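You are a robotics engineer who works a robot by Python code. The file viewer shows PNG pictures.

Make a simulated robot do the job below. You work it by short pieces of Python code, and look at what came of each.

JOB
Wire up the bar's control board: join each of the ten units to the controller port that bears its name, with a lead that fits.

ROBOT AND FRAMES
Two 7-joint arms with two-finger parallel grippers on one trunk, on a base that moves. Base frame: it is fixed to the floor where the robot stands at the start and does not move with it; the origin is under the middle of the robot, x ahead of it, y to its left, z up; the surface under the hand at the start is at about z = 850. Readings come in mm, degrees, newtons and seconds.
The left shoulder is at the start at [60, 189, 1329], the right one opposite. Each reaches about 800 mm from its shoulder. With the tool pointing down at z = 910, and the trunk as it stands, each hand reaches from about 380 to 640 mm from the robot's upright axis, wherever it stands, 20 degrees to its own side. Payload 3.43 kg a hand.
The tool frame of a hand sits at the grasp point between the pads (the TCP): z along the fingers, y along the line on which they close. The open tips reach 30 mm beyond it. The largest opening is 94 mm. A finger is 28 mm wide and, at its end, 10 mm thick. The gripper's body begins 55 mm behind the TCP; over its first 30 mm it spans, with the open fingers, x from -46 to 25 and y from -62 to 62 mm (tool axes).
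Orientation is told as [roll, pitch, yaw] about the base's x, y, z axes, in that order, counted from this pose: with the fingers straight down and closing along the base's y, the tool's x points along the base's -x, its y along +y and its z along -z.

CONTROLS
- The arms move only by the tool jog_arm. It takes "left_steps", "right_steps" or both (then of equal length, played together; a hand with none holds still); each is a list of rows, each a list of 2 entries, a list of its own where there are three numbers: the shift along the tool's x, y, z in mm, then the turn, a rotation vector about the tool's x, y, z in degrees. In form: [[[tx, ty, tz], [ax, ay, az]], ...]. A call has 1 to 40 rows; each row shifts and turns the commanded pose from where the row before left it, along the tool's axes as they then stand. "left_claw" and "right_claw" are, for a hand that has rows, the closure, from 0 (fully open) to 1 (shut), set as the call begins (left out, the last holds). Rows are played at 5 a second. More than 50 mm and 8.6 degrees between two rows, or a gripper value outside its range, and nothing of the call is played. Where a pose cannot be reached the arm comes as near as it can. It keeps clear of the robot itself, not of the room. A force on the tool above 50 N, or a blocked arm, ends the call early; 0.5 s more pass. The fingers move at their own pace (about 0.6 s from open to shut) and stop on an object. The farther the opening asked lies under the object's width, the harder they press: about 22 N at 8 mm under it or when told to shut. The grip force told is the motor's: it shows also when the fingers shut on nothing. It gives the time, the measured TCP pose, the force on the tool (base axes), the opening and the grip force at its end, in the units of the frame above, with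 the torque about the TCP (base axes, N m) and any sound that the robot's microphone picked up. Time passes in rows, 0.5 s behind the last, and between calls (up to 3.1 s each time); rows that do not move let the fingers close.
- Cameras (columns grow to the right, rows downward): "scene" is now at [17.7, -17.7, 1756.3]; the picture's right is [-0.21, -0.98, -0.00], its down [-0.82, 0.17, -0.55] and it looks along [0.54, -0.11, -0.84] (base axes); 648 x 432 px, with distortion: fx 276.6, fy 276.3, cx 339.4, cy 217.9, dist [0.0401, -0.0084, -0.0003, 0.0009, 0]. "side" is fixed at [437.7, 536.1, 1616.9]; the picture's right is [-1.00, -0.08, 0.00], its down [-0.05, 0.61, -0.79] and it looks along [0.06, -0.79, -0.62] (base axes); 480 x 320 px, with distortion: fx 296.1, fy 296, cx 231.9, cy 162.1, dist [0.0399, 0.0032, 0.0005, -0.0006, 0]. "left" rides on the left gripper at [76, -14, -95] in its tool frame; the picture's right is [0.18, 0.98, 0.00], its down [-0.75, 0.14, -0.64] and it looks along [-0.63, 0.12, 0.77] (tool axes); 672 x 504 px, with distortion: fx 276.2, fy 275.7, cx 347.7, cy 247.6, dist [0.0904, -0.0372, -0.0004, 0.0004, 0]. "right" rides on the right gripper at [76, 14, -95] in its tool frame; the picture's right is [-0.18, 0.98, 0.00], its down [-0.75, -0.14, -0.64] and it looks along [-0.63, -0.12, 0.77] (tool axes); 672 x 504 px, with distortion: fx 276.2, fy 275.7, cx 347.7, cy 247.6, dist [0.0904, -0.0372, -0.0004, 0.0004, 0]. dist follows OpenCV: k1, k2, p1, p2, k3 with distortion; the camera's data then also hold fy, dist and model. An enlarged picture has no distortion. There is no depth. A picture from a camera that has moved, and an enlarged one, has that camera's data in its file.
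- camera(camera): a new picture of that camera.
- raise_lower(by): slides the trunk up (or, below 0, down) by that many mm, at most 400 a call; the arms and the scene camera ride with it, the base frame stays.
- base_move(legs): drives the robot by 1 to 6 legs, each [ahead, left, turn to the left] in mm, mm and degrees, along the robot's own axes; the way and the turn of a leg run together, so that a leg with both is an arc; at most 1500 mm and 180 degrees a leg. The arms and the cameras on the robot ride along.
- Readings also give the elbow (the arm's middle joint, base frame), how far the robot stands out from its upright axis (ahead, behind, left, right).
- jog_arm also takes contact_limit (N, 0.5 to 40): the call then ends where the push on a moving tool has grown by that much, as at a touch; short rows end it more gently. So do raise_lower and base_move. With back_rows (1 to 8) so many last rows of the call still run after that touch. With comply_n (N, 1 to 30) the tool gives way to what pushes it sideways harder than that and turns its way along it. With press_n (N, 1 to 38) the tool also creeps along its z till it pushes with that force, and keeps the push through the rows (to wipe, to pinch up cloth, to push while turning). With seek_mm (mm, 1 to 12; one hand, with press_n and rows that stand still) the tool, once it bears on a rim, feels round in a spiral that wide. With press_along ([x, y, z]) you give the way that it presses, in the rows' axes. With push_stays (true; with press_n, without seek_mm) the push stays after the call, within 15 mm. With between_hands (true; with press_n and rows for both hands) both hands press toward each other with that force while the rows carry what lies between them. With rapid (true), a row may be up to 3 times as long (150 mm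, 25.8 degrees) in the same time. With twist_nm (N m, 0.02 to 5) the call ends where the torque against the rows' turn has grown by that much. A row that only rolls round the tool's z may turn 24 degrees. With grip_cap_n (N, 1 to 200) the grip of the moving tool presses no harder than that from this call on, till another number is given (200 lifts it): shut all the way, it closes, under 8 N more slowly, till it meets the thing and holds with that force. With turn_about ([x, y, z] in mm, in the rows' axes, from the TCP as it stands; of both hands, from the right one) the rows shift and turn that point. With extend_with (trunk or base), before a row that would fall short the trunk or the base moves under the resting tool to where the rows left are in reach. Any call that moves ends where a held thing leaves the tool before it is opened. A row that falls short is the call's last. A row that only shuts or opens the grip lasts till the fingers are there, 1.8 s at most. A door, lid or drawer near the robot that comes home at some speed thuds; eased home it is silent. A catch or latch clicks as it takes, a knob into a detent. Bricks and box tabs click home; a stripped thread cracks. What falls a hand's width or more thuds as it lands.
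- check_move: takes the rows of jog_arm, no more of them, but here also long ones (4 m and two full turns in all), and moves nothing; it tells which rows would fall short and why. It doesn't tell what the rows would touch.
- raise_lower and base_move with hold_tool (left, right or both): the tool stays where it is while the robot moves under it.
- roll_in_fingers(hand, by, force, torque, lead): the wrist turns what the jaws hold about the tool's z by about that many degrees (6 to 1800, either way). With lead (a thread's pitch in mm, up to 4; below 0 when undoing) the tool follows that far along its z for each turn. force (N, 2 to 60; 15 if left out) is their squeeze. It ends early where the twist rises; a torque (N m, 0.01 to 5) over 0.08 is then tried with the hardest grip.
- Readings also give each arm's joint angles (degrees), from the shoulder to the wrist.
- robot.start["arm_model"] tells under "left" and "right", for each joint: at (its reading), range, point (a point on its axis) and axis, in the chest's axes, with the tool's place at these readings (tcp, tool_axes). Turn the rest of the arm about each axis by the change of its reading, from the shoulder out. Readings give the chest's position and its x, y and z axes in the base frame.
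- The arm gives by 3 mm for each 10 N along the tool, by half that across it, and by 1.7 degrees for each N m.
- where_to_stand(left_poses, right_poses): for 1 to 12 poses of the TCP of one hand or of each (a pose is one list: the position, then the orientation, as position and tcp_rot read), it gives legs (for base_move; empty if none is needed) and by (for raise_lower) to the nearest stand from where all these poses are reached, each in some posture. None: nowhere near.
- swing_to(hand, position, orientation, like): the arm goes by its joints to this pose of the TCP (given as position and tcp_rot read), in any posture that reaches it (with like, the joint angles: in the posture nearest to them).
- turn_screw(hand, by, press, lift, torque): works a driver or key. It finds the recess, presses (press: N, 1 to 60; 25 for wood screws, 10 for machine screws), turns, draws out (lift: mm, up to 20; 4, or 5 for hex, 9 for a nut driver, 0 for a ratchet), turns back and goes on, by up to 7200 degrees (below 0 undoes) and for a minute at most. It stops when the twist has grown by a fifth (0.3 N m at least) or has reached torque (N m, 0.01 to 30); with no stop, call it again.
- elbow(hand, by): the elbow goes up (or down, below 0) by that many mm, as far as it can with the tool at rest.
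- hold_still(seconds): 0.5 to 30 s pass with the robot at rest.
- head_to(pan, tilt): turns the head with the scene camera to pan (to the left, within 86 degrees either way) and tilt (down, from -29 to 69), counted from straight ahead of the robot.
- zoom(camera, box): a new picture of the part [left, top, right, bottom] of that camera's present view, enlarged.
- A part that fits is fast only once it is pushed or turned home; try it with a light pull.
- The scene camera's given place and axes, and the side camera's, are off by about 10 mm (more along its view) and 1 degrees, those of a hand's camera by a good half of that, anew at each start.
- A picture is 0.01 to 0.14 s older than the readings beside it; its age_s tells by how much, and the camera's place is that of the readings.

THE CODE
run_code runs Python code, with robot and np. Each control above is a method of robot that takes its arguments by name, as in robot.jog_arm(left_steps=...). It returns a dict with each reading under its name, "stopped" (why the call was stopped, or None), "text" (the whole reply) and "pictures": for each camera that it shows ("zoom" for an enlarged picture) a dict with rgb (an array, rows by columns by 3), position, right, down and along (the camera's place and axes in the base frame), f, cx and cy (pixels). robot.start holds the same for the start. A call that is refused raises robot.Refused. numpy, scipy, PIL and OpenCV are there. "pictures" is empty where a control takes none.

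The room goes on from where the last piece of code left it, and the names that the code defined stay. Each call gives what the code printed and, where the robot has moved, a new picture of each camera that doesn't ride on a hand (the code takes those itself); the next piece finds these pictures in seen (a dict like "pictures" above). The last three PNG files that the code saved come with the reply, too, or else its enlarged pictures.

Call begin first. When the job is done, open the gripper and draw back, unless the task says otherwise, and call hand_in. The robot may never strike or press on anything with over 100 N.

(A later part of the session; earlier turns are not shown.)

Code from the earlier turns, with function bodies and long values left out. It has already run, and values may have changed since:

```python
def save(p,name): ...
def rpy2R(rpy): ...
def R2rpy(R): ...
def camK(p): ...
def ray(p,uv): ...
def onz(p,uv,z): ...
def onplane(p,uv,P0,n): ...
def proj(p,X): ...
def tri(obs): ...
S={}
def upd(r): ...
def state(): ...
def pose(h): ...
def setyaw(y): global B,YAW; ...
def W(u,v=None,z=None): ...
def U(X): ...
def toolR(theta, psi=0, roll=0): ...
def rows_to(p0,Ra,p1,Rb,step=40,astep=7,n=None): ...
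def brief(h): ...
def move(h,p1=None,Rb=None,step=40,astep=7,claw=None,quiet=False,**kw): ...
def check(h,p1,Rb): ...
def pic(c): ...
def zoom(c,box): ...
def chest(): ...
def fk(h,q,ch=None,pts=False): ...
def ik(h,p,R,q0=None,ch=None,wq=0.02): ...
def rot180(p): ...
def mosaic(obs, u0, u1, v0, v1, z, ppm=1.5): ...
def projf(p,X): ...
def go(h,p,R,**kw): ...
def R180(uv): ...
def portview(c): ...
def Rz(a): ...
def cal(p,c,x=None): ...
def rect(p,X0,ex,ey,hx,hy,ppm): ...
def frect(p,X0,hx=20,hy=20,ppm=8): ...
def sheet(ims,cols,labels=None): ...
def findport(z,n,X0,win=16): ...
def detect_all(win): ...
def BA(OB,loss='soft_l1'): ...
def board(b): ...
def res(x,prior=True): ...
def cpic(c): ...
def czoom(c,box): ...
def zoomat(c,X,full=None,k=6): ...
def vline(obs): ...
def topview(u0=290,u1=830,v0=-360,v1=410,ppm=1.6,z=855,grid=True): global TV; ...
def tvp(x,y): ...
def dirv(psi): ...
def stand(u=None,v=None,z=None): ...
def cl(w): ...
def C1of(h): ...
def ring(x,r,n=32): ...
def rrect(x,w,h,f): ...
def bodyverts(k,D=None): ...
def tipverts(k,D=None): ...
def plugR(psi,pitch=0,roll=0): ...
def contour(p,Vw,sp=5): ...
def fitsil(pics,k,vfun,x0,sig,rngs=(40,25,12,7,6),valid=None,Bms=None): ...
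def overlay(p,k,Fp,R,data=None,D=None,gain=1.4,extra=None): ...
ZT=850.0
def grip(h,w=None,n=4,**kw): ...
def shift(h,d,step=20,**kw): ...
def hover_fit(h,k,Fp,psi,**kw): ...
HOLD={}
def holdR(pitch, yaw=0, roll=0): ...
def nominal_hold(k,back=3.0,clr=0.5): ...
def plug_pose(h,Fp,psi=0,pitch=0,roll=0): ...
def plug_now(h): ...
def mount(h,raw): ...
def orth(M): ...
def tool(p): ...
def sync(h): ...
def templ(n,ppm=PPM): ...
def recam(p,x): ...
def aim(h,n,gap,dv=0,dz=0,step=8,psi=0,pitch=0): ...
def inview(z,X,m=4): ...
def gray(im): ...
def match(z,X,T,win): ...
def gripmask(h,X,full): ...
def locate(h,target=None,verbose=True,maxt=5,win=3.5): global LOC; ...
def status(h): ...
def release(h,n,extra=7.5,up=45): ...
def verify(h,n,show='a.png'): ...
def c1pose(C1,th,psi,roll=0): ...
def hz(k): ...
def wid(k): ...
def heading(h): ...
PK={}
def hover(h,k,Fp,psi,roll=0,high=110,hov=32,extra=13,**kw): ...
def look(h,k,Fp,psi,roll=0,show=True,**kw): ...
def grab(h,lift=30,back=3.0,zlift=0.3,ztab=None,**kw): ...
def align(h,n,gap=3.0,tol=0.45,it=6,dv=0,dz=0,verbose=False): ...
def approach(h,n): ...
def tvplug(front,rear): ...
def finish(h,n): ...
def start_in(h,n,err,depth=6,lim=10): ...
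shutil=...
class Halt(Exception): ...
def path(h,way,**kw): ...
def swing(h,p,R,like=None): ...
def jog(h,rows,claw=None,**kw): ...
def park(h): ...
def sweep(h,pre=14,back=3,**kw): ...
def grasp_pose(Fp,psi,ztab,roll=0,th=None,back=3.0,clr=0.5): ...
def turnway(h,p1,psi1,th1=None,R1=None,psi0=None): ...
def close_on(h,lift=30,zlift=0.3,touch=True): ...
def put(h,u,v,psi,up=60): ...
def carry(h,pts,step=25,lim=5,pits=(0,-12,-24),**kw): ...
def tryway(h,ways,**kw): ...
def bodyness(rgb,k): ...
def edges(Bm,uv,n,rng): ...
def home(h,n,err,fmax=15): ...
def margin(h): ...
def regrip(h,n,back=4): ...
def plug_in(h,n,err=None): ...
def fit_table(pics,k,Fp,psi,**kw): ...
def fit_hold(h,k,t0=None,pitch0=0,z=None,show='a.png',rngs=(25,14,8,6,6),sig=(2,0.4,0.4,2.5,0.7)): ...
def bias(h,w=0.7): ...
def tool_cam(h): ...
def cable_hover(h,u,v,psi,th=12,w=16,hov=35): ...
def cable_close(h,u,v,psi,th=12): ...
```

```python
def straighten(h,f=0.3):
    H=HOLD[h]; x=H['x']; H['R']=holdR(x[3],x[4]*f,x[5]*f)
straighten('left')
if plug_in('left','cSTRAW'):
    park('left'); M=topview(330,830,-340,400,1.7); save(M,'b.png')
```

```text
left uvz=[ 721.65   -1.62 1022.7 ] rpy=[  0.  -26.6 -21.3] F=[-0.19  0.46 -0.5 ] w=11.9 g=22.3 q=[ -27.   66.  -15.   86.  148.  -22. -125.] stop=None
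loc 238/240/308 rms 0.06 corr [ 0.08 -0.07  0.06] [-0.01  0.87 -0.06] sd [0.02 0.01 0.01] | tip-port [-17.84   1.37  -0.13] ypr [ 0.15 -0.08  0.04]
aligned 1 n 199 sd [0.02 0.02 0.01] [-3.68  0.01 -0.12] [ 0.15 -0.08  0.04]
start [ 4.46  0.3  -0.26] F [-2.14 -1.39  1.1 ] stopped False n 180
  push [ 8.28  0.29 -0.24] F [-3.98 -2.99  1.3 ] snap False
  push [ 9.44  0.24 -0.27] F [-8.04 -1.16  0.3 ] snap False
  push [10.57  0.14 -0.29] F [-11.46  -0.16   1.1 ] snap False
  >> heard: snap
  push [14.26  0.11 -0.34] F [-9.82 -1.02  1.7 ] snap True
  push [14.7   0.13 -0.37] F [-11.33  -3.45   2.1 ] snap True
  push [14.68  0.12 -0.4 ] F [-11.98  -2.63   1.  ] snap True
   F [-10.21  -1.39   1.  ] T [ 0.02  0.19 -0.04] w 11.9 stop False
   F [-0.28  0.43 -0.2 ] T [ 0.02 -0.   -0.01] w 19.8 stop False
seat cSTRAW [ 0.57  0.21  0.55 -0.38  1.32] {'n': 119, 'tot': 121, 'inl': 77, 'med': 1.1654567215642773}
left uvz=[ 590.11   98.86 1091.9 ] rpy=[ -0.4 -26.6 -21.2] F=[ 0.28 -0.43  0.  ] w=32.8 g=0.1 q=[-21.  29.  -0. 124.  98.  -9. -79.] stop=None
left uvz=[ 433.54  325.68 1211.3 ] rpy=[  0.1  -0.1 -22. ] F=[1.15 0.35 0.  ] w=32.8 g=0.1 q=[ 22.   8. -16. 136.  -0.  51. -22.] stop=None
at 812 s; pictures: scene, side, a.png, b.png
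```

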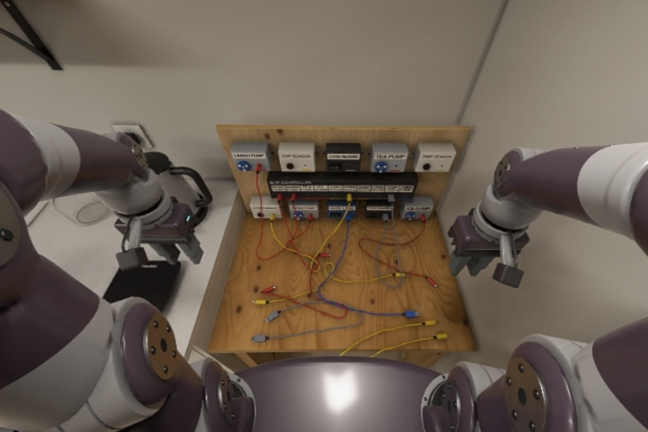

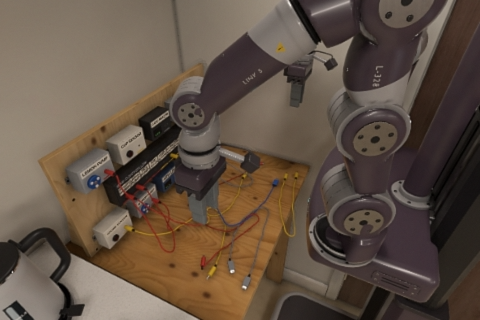

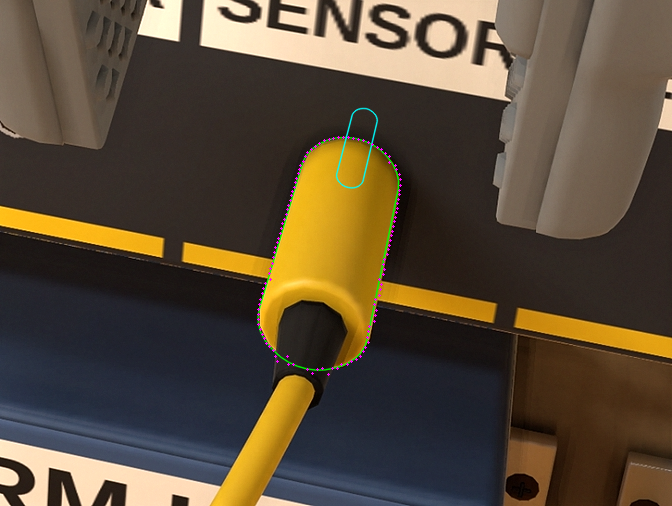

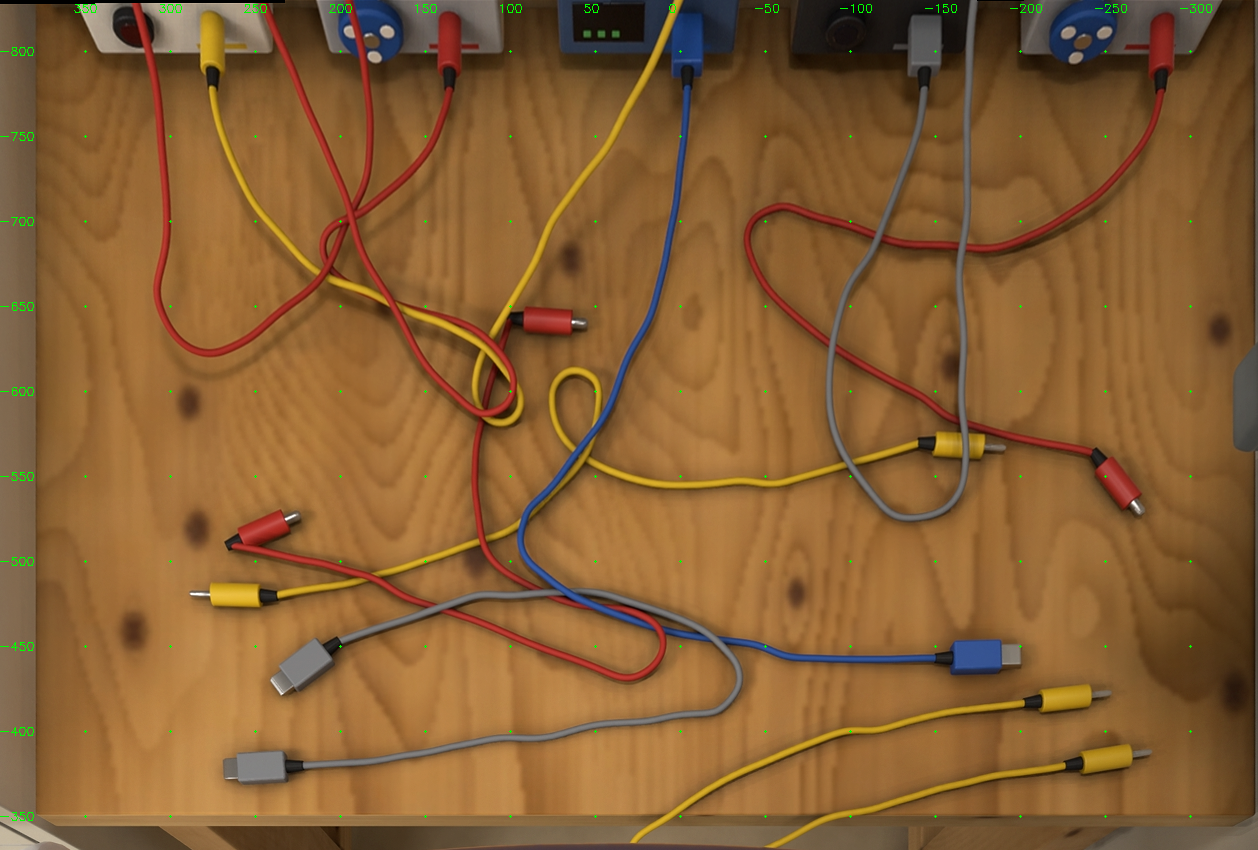

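```python
import inspect
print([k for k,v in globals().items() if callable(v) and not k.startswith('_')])
M=topview(330,830,-340,400,1.7); save(M,'b.png')
print(M.shape)
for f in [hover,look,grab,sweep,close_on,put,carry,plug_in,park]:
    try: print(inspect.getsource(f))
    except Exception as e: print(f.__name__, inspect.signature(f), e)
```

```text
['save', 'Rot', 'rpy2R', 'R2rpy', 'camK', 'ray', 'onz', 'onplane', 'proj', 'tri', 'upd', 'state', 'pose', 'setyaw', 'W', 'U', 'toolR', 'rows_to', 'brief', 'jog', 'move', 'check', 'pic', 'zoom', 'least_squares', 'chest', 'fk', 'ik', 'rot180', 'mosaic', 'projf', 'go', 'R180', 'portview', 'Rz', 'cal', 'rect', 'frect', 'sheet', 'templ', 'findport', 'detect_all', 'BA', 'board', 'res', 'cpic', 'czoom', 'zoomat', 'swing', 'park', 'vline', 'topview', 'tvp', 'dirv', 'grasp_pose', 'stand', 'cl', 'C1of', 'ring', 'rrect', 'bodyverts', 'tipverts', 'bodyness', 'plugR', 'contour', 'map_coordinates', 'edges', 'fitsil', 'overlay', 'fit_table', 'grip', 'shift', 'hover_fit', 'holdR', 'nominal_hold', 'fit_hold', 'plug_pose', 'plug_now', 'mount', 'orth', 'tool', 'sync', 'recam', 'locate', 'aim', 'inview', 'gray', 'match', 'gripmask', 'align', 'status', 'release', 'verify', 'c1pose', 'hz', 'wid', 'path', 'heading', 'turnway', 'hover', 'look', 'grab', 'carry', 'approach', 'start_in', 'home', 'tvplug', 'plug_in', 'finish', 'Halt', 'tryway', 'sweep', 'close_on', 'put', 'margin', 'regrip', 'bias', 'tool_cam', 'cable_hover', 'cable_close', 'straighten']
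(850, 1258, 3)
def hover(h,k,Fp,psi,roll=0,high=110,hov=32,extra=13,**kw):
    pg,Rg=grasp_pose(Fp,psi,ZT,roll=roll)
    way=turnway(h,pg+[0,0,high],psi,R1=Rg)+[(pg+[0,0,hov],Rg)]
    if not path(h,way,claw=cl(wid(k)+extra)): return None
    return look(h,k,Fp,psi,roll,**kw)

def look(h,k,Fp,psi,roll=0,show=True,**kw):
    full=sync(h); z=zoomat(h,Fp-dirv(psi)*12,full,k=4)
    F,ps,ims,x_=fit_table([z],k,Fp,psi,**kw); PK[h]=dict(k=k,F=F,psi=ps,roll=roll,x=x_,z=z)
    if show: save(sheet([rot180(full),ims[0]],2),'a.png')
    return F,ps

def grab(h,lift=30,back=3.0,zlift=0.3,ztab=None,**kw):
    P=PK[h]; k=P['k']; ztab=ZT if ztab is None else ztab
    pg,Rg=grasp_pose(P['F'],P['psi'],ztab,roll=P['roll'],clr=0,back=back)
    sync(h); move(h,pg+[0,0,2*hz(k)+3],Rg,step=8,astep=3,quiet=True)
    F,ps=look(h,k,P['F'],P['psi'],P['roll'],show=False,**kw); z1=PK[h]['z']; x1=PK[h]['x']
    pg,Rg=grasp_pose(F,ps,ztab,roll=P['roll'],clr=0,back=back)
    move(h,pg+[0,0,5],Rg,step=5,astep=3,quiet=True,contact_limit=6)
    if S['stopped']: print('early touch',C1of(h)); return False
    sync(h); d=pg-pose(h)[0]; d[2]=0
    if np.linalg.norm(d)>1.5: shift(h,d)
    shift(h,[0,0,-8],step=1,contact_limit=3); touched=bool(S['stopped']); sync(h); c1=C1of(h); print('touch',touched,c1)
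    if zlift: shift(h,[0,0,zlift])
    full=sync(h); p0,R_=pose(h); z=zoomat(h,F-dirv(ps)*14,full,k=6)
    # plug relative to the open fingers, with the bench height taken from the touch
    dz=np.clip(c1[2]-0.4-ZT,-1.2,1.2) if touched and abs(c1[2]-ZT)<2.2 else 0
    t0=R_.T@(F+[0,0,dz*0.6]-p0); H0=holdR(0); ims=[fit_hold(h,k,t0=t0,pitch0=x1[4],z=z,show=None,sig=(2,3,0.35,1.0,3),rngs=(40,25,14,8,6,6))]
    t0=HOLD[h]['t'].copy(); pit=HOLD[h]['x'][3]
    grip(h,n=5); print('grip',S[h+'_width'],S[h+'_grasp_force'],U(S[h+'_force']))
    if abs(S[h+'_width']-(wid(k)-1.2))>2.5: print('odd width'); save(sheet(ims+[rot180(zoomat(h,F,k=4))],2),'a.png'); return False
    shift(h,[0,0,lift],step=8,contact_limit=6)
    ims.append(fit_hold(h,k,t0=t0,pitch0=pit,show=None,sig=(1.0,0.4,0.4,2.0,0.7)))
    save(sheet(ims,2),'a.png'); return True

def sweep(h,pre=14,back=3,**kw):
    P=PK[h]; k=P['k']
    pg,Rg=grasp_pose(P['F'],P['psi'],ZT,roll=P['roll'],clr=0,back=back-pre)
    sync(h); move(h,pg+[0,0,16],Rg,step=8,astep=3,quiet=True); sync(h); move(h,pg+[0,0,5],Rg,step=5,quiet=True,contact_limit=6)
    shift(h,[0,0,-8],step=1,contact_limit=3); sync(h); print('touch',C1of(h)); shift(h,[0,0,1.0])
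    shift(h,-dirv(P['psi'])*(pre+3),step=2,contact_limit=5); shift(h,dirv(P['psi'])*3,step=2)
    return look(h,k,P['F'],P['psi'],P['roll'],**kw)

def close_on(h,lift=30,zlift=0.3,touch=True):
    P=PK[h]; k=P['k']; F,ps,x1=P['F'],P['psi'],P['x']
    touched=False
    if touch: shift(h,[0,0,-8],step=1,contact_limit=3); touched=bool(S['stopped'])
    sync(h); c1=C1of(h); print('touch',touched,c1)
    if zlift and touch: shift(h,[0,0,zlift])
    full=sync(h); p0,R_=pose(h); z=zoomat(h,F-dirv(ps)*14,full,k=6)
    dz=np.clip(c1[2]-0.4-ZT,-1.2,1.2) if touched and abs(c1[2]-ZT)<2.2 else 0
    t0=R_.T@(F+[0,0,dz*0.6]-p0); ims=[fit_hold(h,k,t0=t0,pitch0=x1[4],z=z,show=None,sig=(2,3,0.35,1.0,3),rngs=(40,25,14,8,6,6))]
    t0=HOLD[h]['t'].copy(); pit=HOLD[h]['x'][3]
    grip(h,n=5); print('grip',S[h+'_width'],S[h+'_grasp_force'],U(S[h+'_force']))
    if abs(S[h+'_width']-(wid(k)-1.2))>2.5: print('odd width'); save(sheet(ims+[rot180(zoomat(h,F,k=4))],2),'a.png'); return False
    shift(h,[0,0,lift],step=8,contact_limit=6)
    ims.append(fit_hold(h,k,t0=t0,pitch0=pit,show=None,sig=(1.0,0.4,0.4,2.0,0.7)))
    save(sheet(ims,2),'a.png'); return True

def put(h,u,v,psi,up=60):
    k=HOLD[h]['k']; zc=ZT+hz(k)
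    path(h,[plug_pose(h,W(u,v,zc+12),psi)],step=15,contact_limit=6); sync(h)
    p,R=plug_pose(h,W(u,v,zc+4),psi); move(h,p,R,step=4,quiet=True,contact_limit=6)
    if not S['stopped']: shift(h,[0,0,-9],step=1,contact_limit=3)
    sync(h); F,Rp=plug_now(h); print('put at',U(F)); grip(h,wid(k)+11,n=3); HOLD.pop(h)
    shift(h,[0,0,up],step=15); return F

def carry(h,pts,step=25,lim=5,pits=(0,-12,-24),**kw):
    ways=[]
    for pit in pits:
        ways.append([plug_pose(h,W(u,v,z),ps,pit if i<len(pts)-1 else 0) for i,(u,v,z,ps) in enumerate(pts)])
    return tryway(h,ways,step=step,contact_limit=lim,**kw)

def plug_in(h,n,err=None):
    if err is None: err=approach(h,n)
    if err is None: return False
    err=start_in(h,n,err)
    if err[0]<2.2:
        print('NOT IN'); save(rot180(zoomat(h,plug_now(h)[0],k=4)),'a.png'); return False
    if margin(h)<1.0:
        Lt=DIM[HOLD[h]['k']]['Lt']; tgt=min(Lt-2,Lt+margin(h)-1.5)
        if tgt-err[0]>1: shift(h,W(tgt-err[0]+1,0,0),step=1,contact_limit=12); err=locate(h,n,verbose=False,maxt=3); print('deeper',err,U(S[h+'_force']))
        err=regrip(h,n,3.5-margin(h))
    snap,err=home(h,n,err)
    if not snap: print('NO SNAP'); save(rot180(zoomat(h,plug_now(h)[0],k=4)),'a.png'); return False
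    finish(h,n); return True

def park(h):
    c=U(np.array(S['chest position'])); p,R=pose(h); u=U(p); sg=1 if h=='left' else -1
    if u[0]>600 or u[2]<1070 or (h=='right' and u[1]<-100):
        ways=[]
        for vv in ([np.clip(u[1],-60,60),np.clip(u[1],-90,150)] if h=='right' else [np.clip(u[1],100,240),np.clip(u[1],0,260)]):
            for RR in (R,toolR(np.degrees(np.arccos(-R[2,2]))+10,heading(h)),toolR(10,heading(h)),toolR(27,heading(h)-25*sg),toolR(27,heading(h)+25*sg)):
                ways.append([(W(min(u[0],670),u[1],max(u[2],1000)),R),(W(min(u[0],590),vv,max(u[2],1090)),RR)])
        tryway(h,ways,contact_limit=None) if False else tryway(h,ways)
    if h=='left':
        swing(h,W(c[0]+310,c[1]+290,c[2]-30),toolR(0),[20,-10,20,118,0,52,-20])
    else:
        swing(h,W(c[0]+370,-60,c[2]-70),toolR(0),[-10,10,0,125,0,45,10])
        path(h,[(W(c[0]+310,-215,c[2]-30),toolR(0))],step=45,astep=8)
at 812 s; pictures: b.png
```

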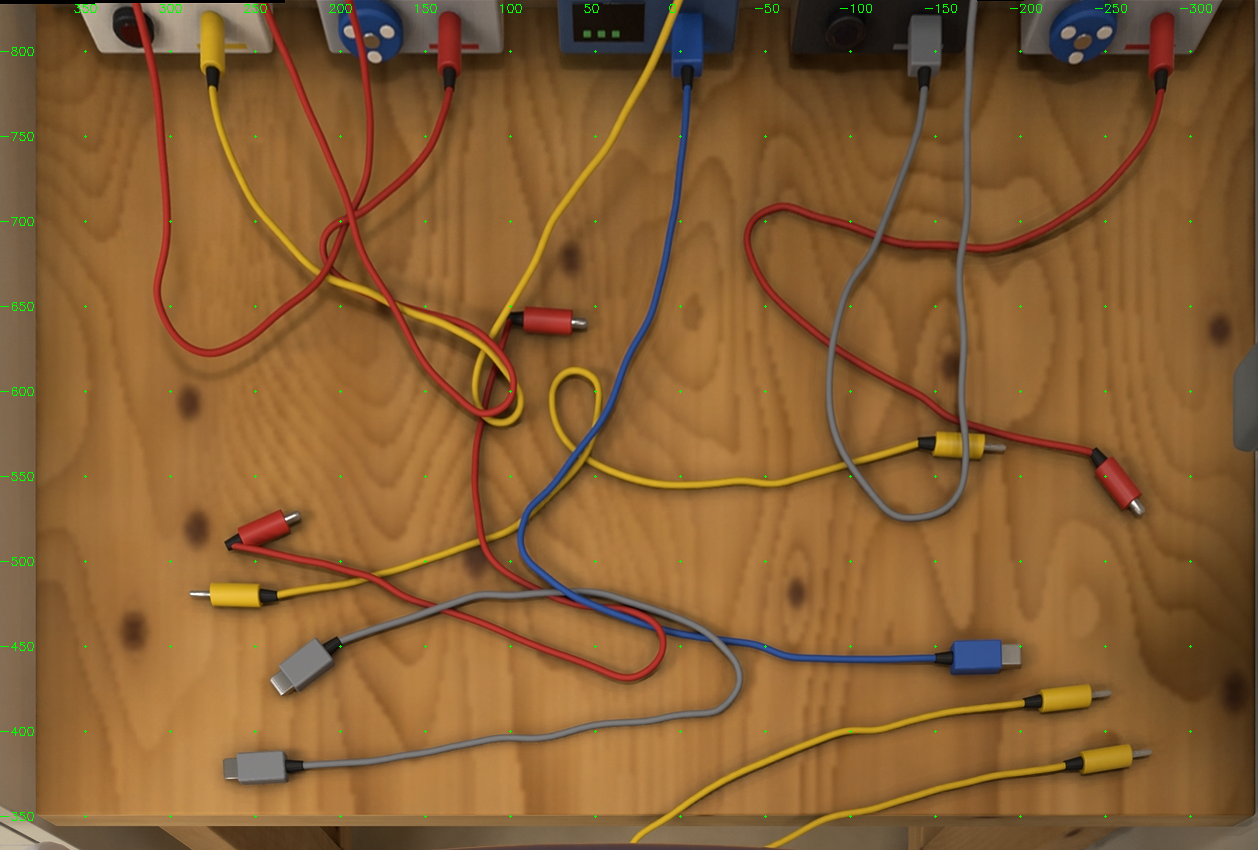

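```python
a=zoomat('scene',W(680,60,950),k=2.2); b=zoomat('side',W(640,60,930),k=2.5)
save(a['rgb'],'a.png'); save(b['rgb'],'c.png')
```

```text
at 812 s; pictures: a.png, c.png
```

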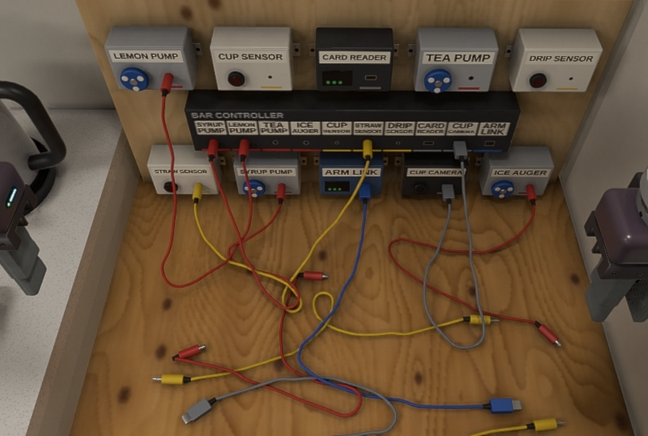

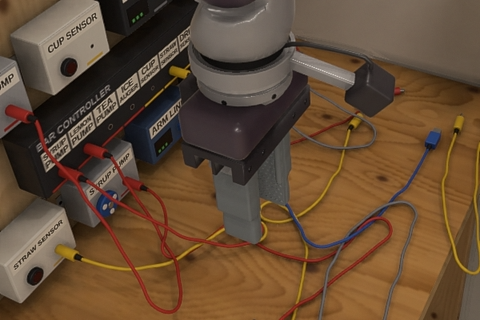

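```python
Fp,psi=tvplug((572,322),(524,320)); print(U(Fp),psi)
stand(160,35,1230)
TH=1; h='left'
pg,Rg=grasp_pose(Fp,psi,ZT)
way=turnway(h,pg+W(-70,0,150),psi,R1=Rg)
path(h,way,claw=cl(wid('red')+13))
full=sync(h); print(U(pose(h)[0]), S['left_joints'] if 'left_joints' in S else [k for k in S])
b=zoomat('side',W(660,80,900),k=4)
save(sheet([rot180(full),b['rgb']],2),'a.png')
```

```text
[640.59  63.53 855.  ] -92.38594403038861
stand [160.87  38.82   0.  ] -21.5 chest z 1231.1
left uvz=[ 570.73   79.17 1029.1 ] rpy=[  -0.1   -0.9 -114. ] F=[ 0.28 -0.43  0.9 ] w=26.0 g=0.0 q=[-22.  41.  -5. 117.   2.  27. -72.] stop=None
[ 573.16   81.17 1029.09] ['stopped', 'text', 't', 'left_position', 'left_tcp_rot', 'left_force', 'left_mean force', 'left_torque', 'left_width', 'left_grasp_force', 'left_joint angles', 'left_elbow', 'right_position', 'right_tcp_rot', 'right_force', 'right_mean force', 'right_torque', 'right_width', 'right_grasp_force', 'right_joint angles', 'right_elbow', 'trunk travel left (down, up)', 'robot x, y, heading', 'stands out', 'chest position', 'chest axes', 'head pan, tilt', "left joints allow a turn about the tool's z of", "right joints allow a turn about the tool's z of", 'left hand out of reach, approached as far as the arm can', 'stopped in row 13 (left hand)', 'stopped in row 8 (left hand)', 'heard', 'stopped in row 9 (left hand)', 'stopped in row 8 (right hand)', 'stopped in row 4 (right hand)', 'stops so far', 'stopped (right hand)', 'stopped in row 6 (right hand)', 'stopped in row 6 (left hand)', 'stopped in row 7 (left hand)', 'stopped in row 5 (left hand)']
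at 819 s; pictures: scene, side, a.png
```

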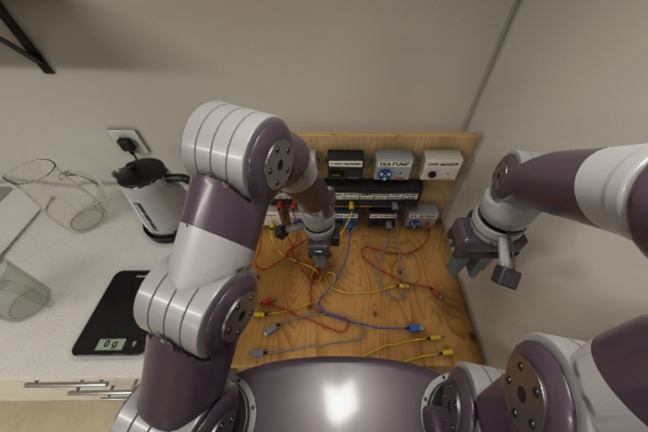

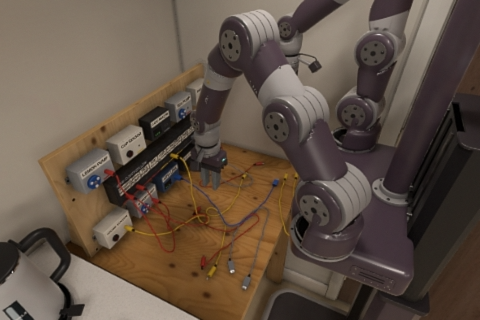

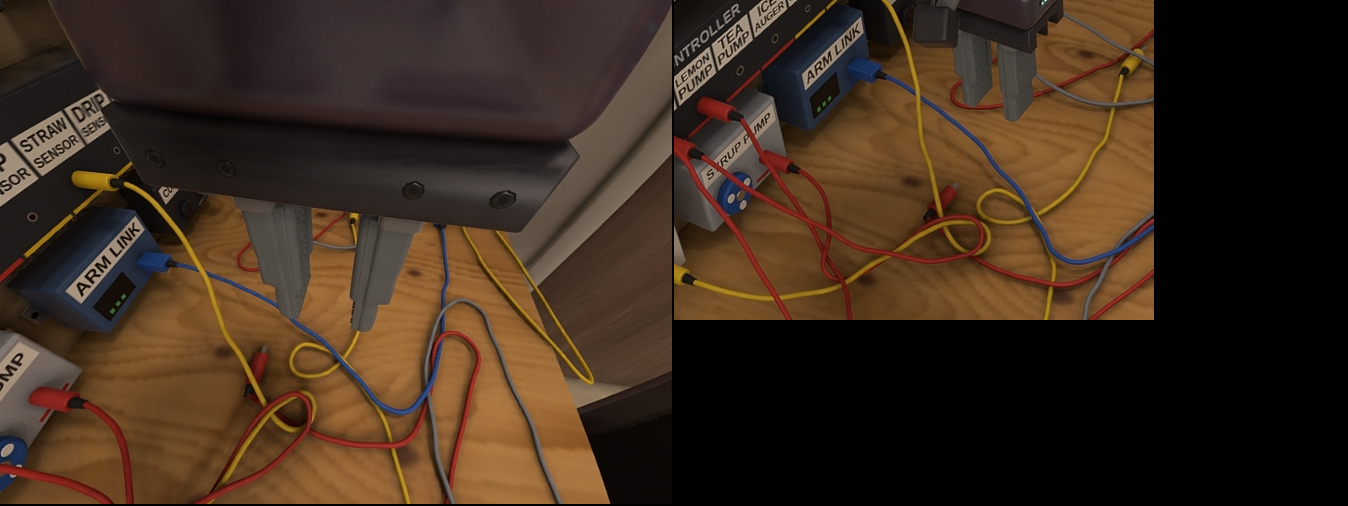

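```python
def heights(tvpts,cam,poly):
    C=TV[4][0]['position']; poly=np.array(poly,float); out=[]
    for px in tvpts:
        X0=tvp(*px); zs=np.arange(850,1010,1.); P=C+(X0-C)*((zs-C[2])/(X0[2]-C[2]))[:,None]; uv=projf(cam,P)
        a,b_=poly[:-1],poly[1:]; d=b_-a
        t=np.clip(((uv[:,None]-a)*d).sum(2)/(d*d).sum(1),0,1); dist=np.linalg.norm(uv[:,None]-(a+t[...,None]*d),axis=2).min(1)
        i=dist.argmin(); print(px,U(P[i]).round(0),round(dist[i],1)); out.append(P[i])
    return out
side=np.array([(890,2),(908,30),(917,70),(920,130),(930,180),(940,215),(950,240),(970,251),(987,238)])-[674,0]
heights([(640,75),(608,140),(575,190),(552,220),(530,270),(505,310),(485,350),(474,385),(482,410)],b,side)
print(projf(b,np.array([Fp])), (951-674,192))
hp=np.array([(125,184),(160,205),(190,245),(212,290),(232,340),(252,380),(268,415),(290,430),(310,420)]); hp=np.array([671,503])-hp
heights([(640,75),(608,140),(575,190),(552,220),(530,270),(505,310),(485,350),(474,385),(482,410)],full,hp)
print(np.array([671,503])-projf(full,np.array([Fp])))
```

```text
(640, 75) [689.  26. 978.] 0.0
(608, 140) [675.  42. 953.] 0.2
(575, 190) [665.  60. 931.] 0.3
(552, 220) [656.  72. 921.] 0.2
(530, 270) [643.  86. 899.] 0.2
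(505, 310) [628. 100. 887.] 0.2
(485, 350) [613. 113. 874.] 0.2
(474, 385) [597. 120. 866.] 0.2
(482, 410) [587. 116. 858.] 0.1
[[274.47 190.67]] (277, 192)
(640, 75) [692.  26. 974.] 0.0
(608, 140) [677.  42. 951.] 0.1
(575, 190) [663.  59. 934.] 0.3
(552, 220) [653.  72. 925.] 0.3
(530, 270) [642.  85. 901.] 0.1
(505, 310) [628. 100. 887.] 0.2
(485, 350) [617. 113. 868.] 0.1
(474, 385) [599. 120. 863.] 0.3
(482, 410) [592. 117. 850.] 0.9
[[260.19 354.09]]
at 819 s; pictures: none, as the robot has not moved
```

```python
pg,Rg=grasp_pose(Fp,psi,ZT,back=-10)
path(h,[(pg+W(-42,0,90),Rg),(pg+W(-42,0,24),Rg)],step=15,contact_limit=4); sync(h)
path(h,[(pg+W(0,0,22),Rg)],step=6,contact_limit=4)
print(look(h,'red',Fp,psi)); print(U(PK[h]['F']), U(S['left_force']))
```

```text
left uvz=[595.08  65.64 907.2 ] rpy=[  -0.2   -0.8 -114.3] F=[ 0.02  0.76 -0.7 ] w=26.0 g=0.1 q=[-23.  60.   0. 102.   3.  17. -73.] stop=None
left uvz=[642.64  66.54 902.5 ] rpy=[   0.2   -1.4 -114.3] F=[0.02 0.76 0.2 ] w=26.0 g=0.0 q=[-20.  66.  -3.  92.   3.  25. -75.] stop=None
fit [636.75  63.58   0.06 -93.96  -0.79] {'n': 115, 'tot': 116, 'inl': 100, 'med': 0.4844755388094518}
(array([ 614.93, -177.06,  856.44]), np.float64(-93.95910205111002))
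[636.75  63.58 856.44] [0.02 0.76 0.2 ]
at 827 s; pictures: scene, side, a.png
```

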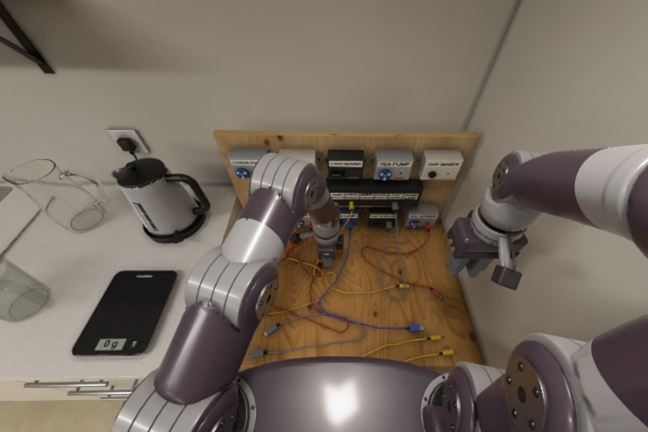

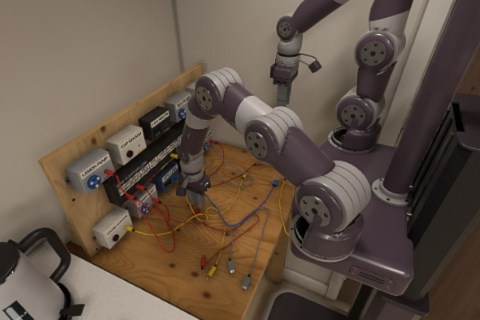

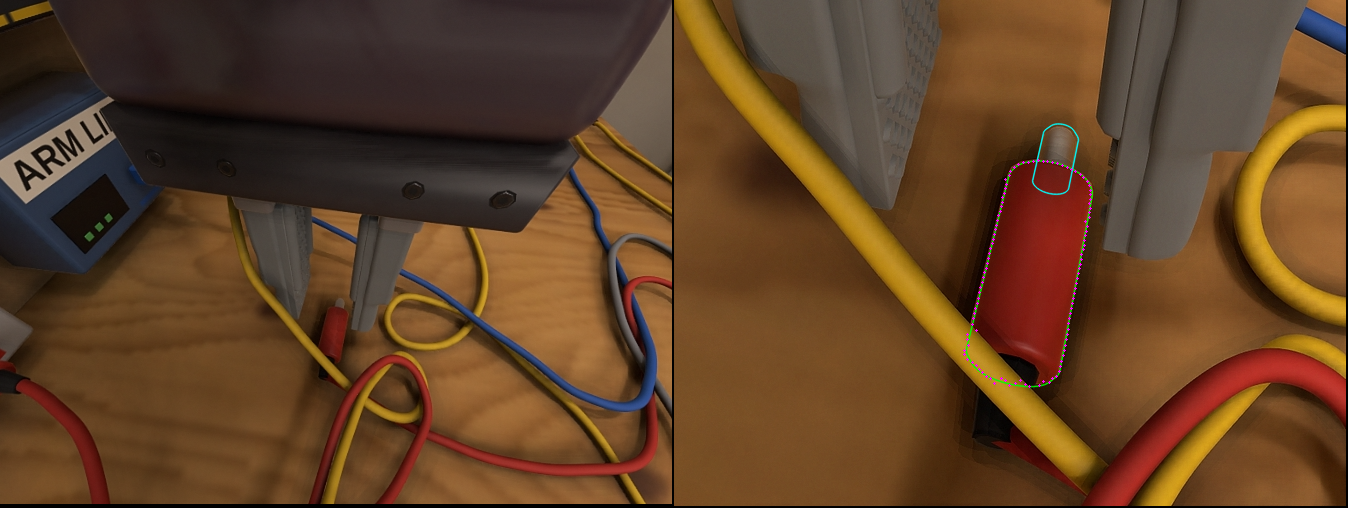

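```python
ok=grab(h,lift=14,back=-10); print(ok)
```

```text
fit [636.54  65.08  -0.06 -94.28  -0.27] {'n': 119, 'tot': 121, 'inl': 82, 'med': 0.4954336491072037}
left uvz=[635.64  66.54 886.5 ] rpy=[  -0.1   -0.6 -116.2] F=[0.09 0.04 0.7 ] w=26.0 g=0.0 q=[-21.  67.  -2.  91.   2.  23. -76.] stop=None err 3.5mm 0.4deg
  >> stopped in row 7 (left hand): touch
touch True [638.66  85.93 851.69]
hold vs nominal (axial,lat,up) [-8.99  0.14  0.1 ] pitch,yaw,roll [-0.95  0.15  0.  ] {'n': 183, 'tot': 185, 'inl': 99, 'med': 0.9867891470227844}
grip 11.8 21.6 [-0.76  0.56 -0.5 ]
hold vs nominal (axial,lat,up) [-8.61 -0.44  0.41] pitch,yaw,roll [0.76 0.27 0.  ] {'n': 111, 'tot': 186, 'inl': 91, 'med': 0.678501445041866}
True
at 834 s; pictures: scene, side, a.png
```

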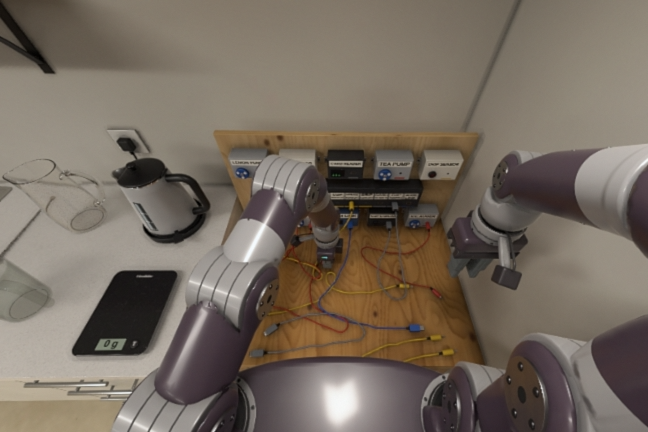

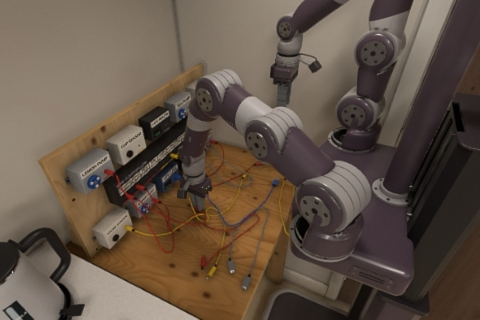

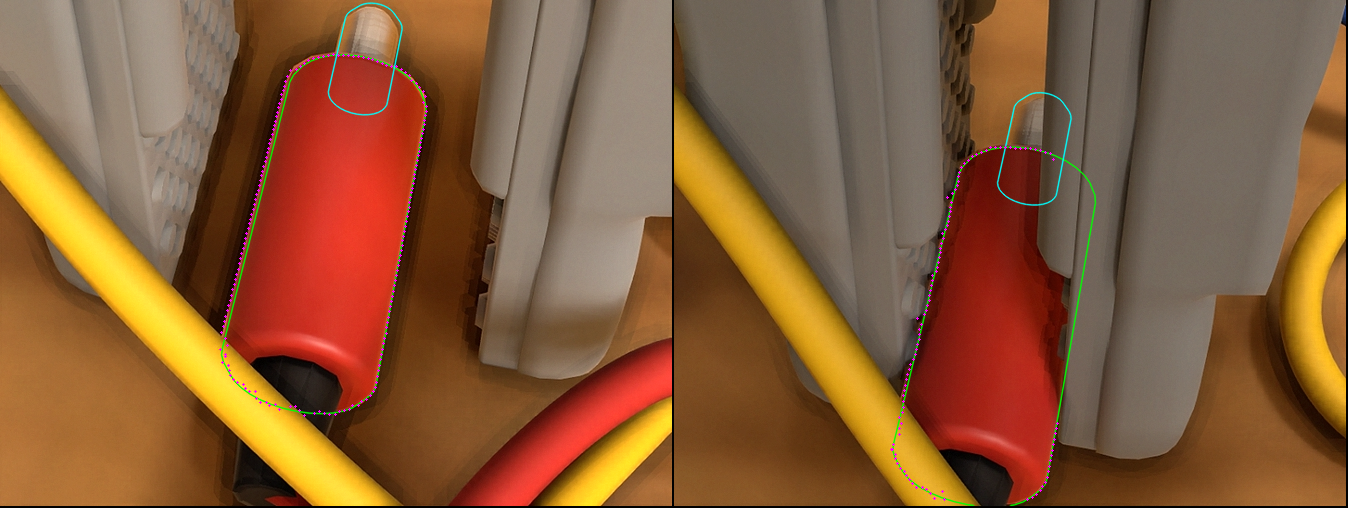

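```python
carry(h,[(610,45,880,-94),(540,50,920,-94),(500,70,950,-90)],step=15,pits=(0,))
full=sync(h); b=zoomat('side',W(560,110,900),k=4); save(sheet([rot180(full),b['rgb']],2),'a.png')
```

```text
left uvz=[498.79  78.66 976.8 ] rpy=[   0.    -0.2 -112.1] F=[-0.46  0.35  0.3 ] w=11.8 g=21.9 q=[-28.  39.   6. 125.   1.   9. -64.] stop=None
at 841 s; pictures: scene, side, a.png
```

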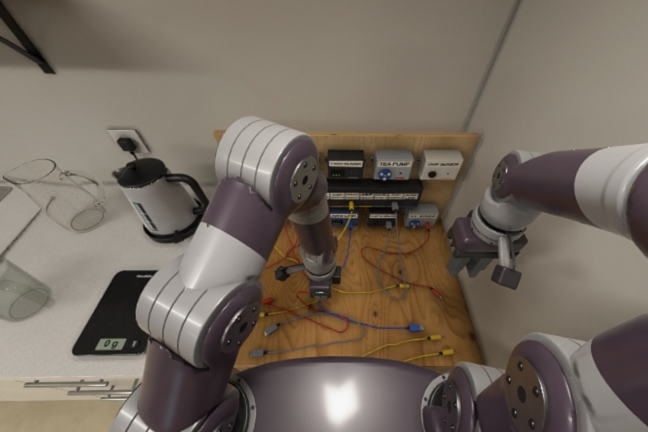

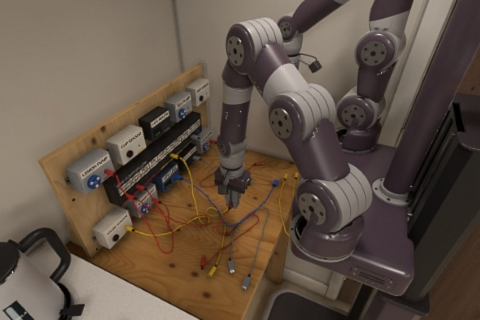

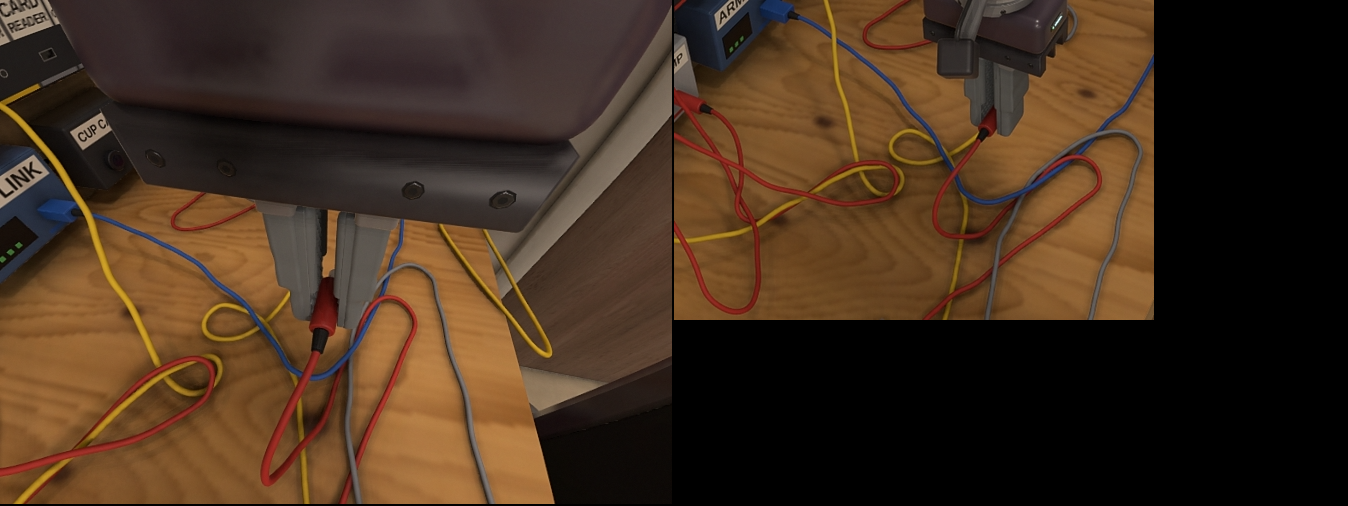

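```python
carry(h,[(530,110,955,-50),(555,170,945,-5),(580,228,895,35)],step=15,pits=(0,))
F=put(h,585,235,35,up=70)
TH=27
print(hover(h,'red',F,35,high=100))
```

```text
left uvz=[570.99 223.35 917.9 ] rpy=[ 0.2  0.  13.1] F=[ 0.04 -0.63  1.5 ] w=11.8 g=22.6 q=[ -1.  50.   9. 113.  -1.   9.  36.] stop=None
left uvz=[578.57 230.79 893.1 ] rpy=[ 0.  -0.3 13. ] F=[ 0.22 -1.1  -0.3 ] w=11.8 g=22.5 q=[  0.  54.   9. 109.  -1.   7.  35.] stop=None
  >> stopped in row 5 (left hand): touch
put at [586.77 233.65 856.8 ]
left uvz=[562.9  217.43 914.3 ] rpy=[  0.1 -26.8  13.1] F=[-0.67  0.06  0.2 ] w=25.6 g=0.0 q=[-13.   2.  91.  71. -96.  20. 141.] stop=None
fit [585.18 230.38   0.07  25.89  -1.31] {'n': 101, 'tot': 103, 'inl': 91, 'med': 0.39666246396554805}
(array([628.89,  -3.03, 856.45]), np.float64(25.891463534843965))
at 858 s; pictures: scene, side, a.png
```

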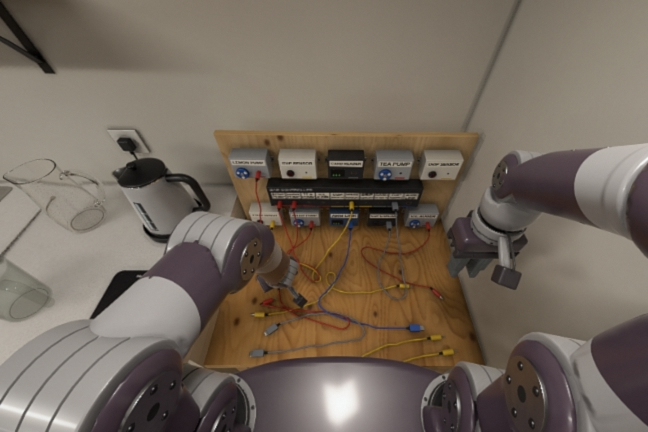

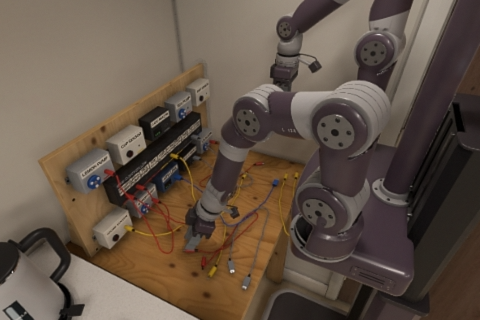

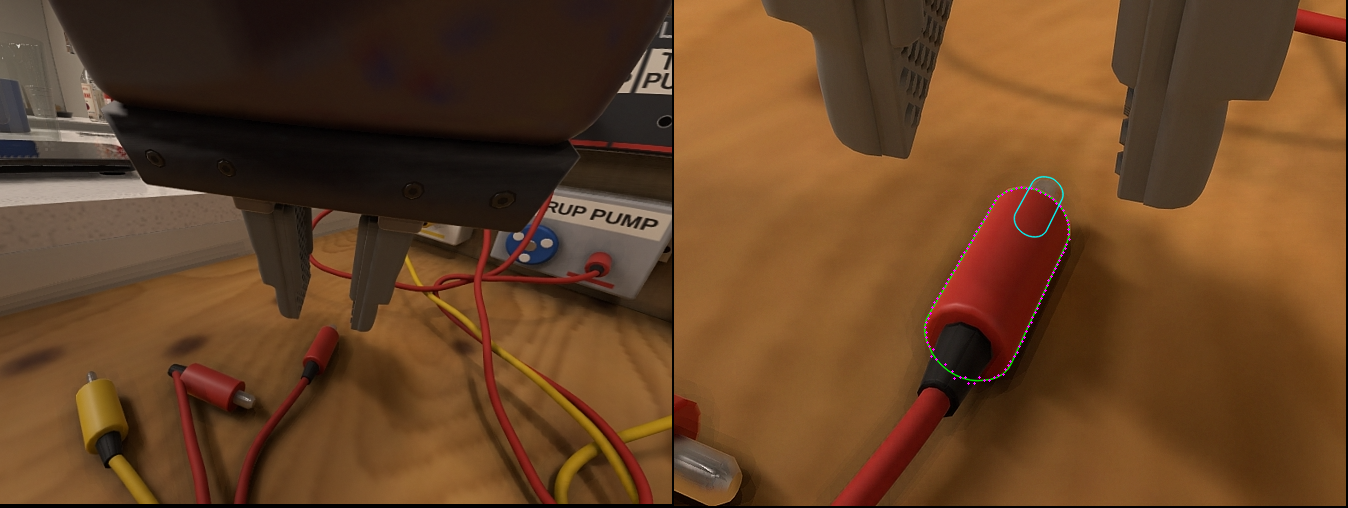

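```python
print(U(np.array(S['left_elbow'])))
ok=grab(h,back=3); print(ok)
if ok: bias(h); straighten(h)
print(U(np.array(S['left_elbow'])),S['left_joint angles'])
```

```text
[ 377.12  191.92 1347.9 ]
fit [585.98 231.06   0.08  25.76  -0.19] {'n': 98, 'tot': 99, 'inl': 84, 'med': 0.4444761440056071}
  >> stopped in row 7 (left hand): touch
touch True [561.18 218.95 849.63]
hold vs nominal (axial,lat,up) [-0.43  0.07  1.34] pitch,yaw,roll [-0.88 -0.1   0.  ] {'n': 146, 'tot': 146, 'inl': 133, 'med': 0.7408938163573933}
grip 11.6 22.4 [-0.89 -1.    2.4 ]
hold vs nominal (axial,lat,up) [ 0.52 -0.55  1.41] pitch,yaw,roll [ 0.29  0.26 -0.  ] {'n': 85, 'tot': 146, 'inl': 65, 'med': 0.5164653024400201}
True
hold now [ 1.45 -0.47  0.88] margin 4.4170704528498295
[ 386.83  194.29 1353.1 ] [-10.8, 5.0, 86.4, 77.4, -125.2, 18.9, 159.9]
at 866 s; pictures: scene, side, a.png
```

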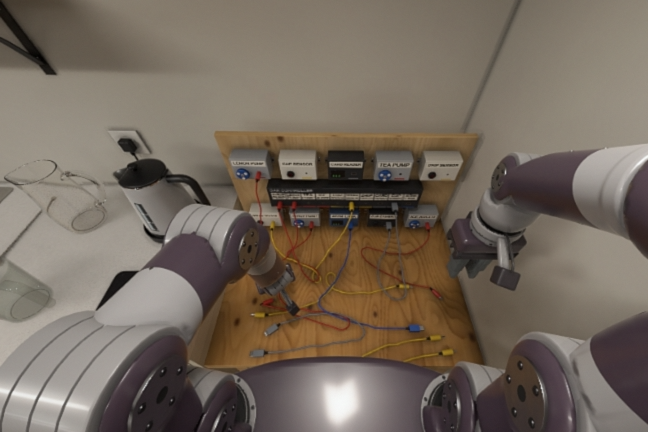

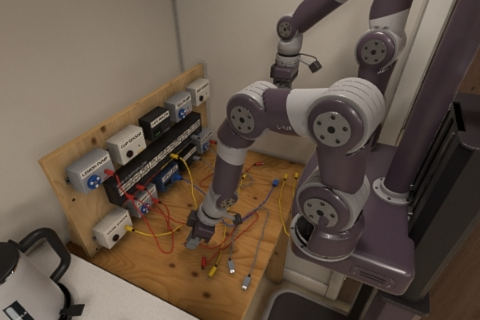

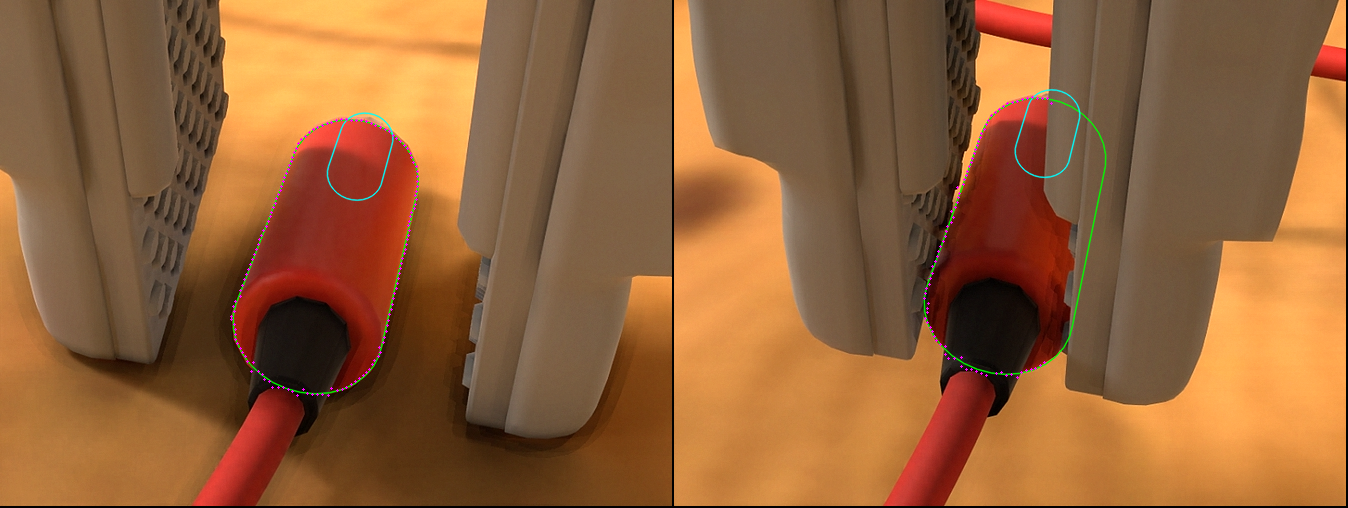

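```python
carry(h,[(580,180,970,10),(640,128,1005,0),(720,132,998,0)],step=20)
print(U(np.array(S['left_elbow'])))
ok=plug_in(h,'cTEA'); print(ok)
```

```text
left uvz=[ 690.8   132.28 1025.  ] rpy=[  0.2 -26.6 -22.1] F=[-0.52 -0.85 -0.3 ] w=11.7 g=21.9 q=[-14.  39.  10. 106. -93.   6. 106.] stop=None
[ 455.17  167.95 1436.3 ]
left uvz=[ 723.78  132.21 1021.7 ] rpy=[ -0.4 -27.  -21.8] F=[-0.11  0.28 -0.3 ] w=11.7 g=21.8 q=[-13.  52.  -8. 108. -67.   6.  78.] stop=None
loc 148/148/186 rms 0.05 corr [ 0.06 -0.05 -0.05] [0.79 0.08 1.15] sd [0.02 0.02 0.02] | tip-port [-17.28   0.06  -1.5 ] ypr [-0.12  0.35 -0.32]
aligned 2 n 150 sd [0.02 0.02 0.01] [-2.96 -0.04 -0.22] [ 0.39 -0.34  0.23]
start [ 3.36  0.09 -0.24] F [-4.12  2.23 -1.  ] stopped False n 130
  push [ 5.32  0.06 -0.27] F [-8.65  2.25  0.9 ] snap False
  push [ 6.22  0.05 -0.28] F [-12.18   0.84  -0.3 ] snap False
  >> heard: snap
  push [10.05  0.08 -0.31] F [-9.32 -0.38  0.9 ] snap True
  push [10.26  0.09 -0.32] F [-9.92  0.02  0.7 ] snap True
  push [10.29  0.09 -0.45] F [-14.89   2.24   1.1 ] snap True
   F [-11.23   2.51   1.5 ] T [0.04 0.27 0.05] w 11.7 stop False
   F [ 0.46 -0.89  0.6 ] T [ 0.01 -0.01 -0.02] w 18.8 stop False
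seat cTEA [0.48 0.14 0.46 0.35 0.87] {'n': 116, 'tot': 119, 'inl': 87, 'med': 0.777513355209523}
True
at 894 s; pictures: scene, side, a.png
```

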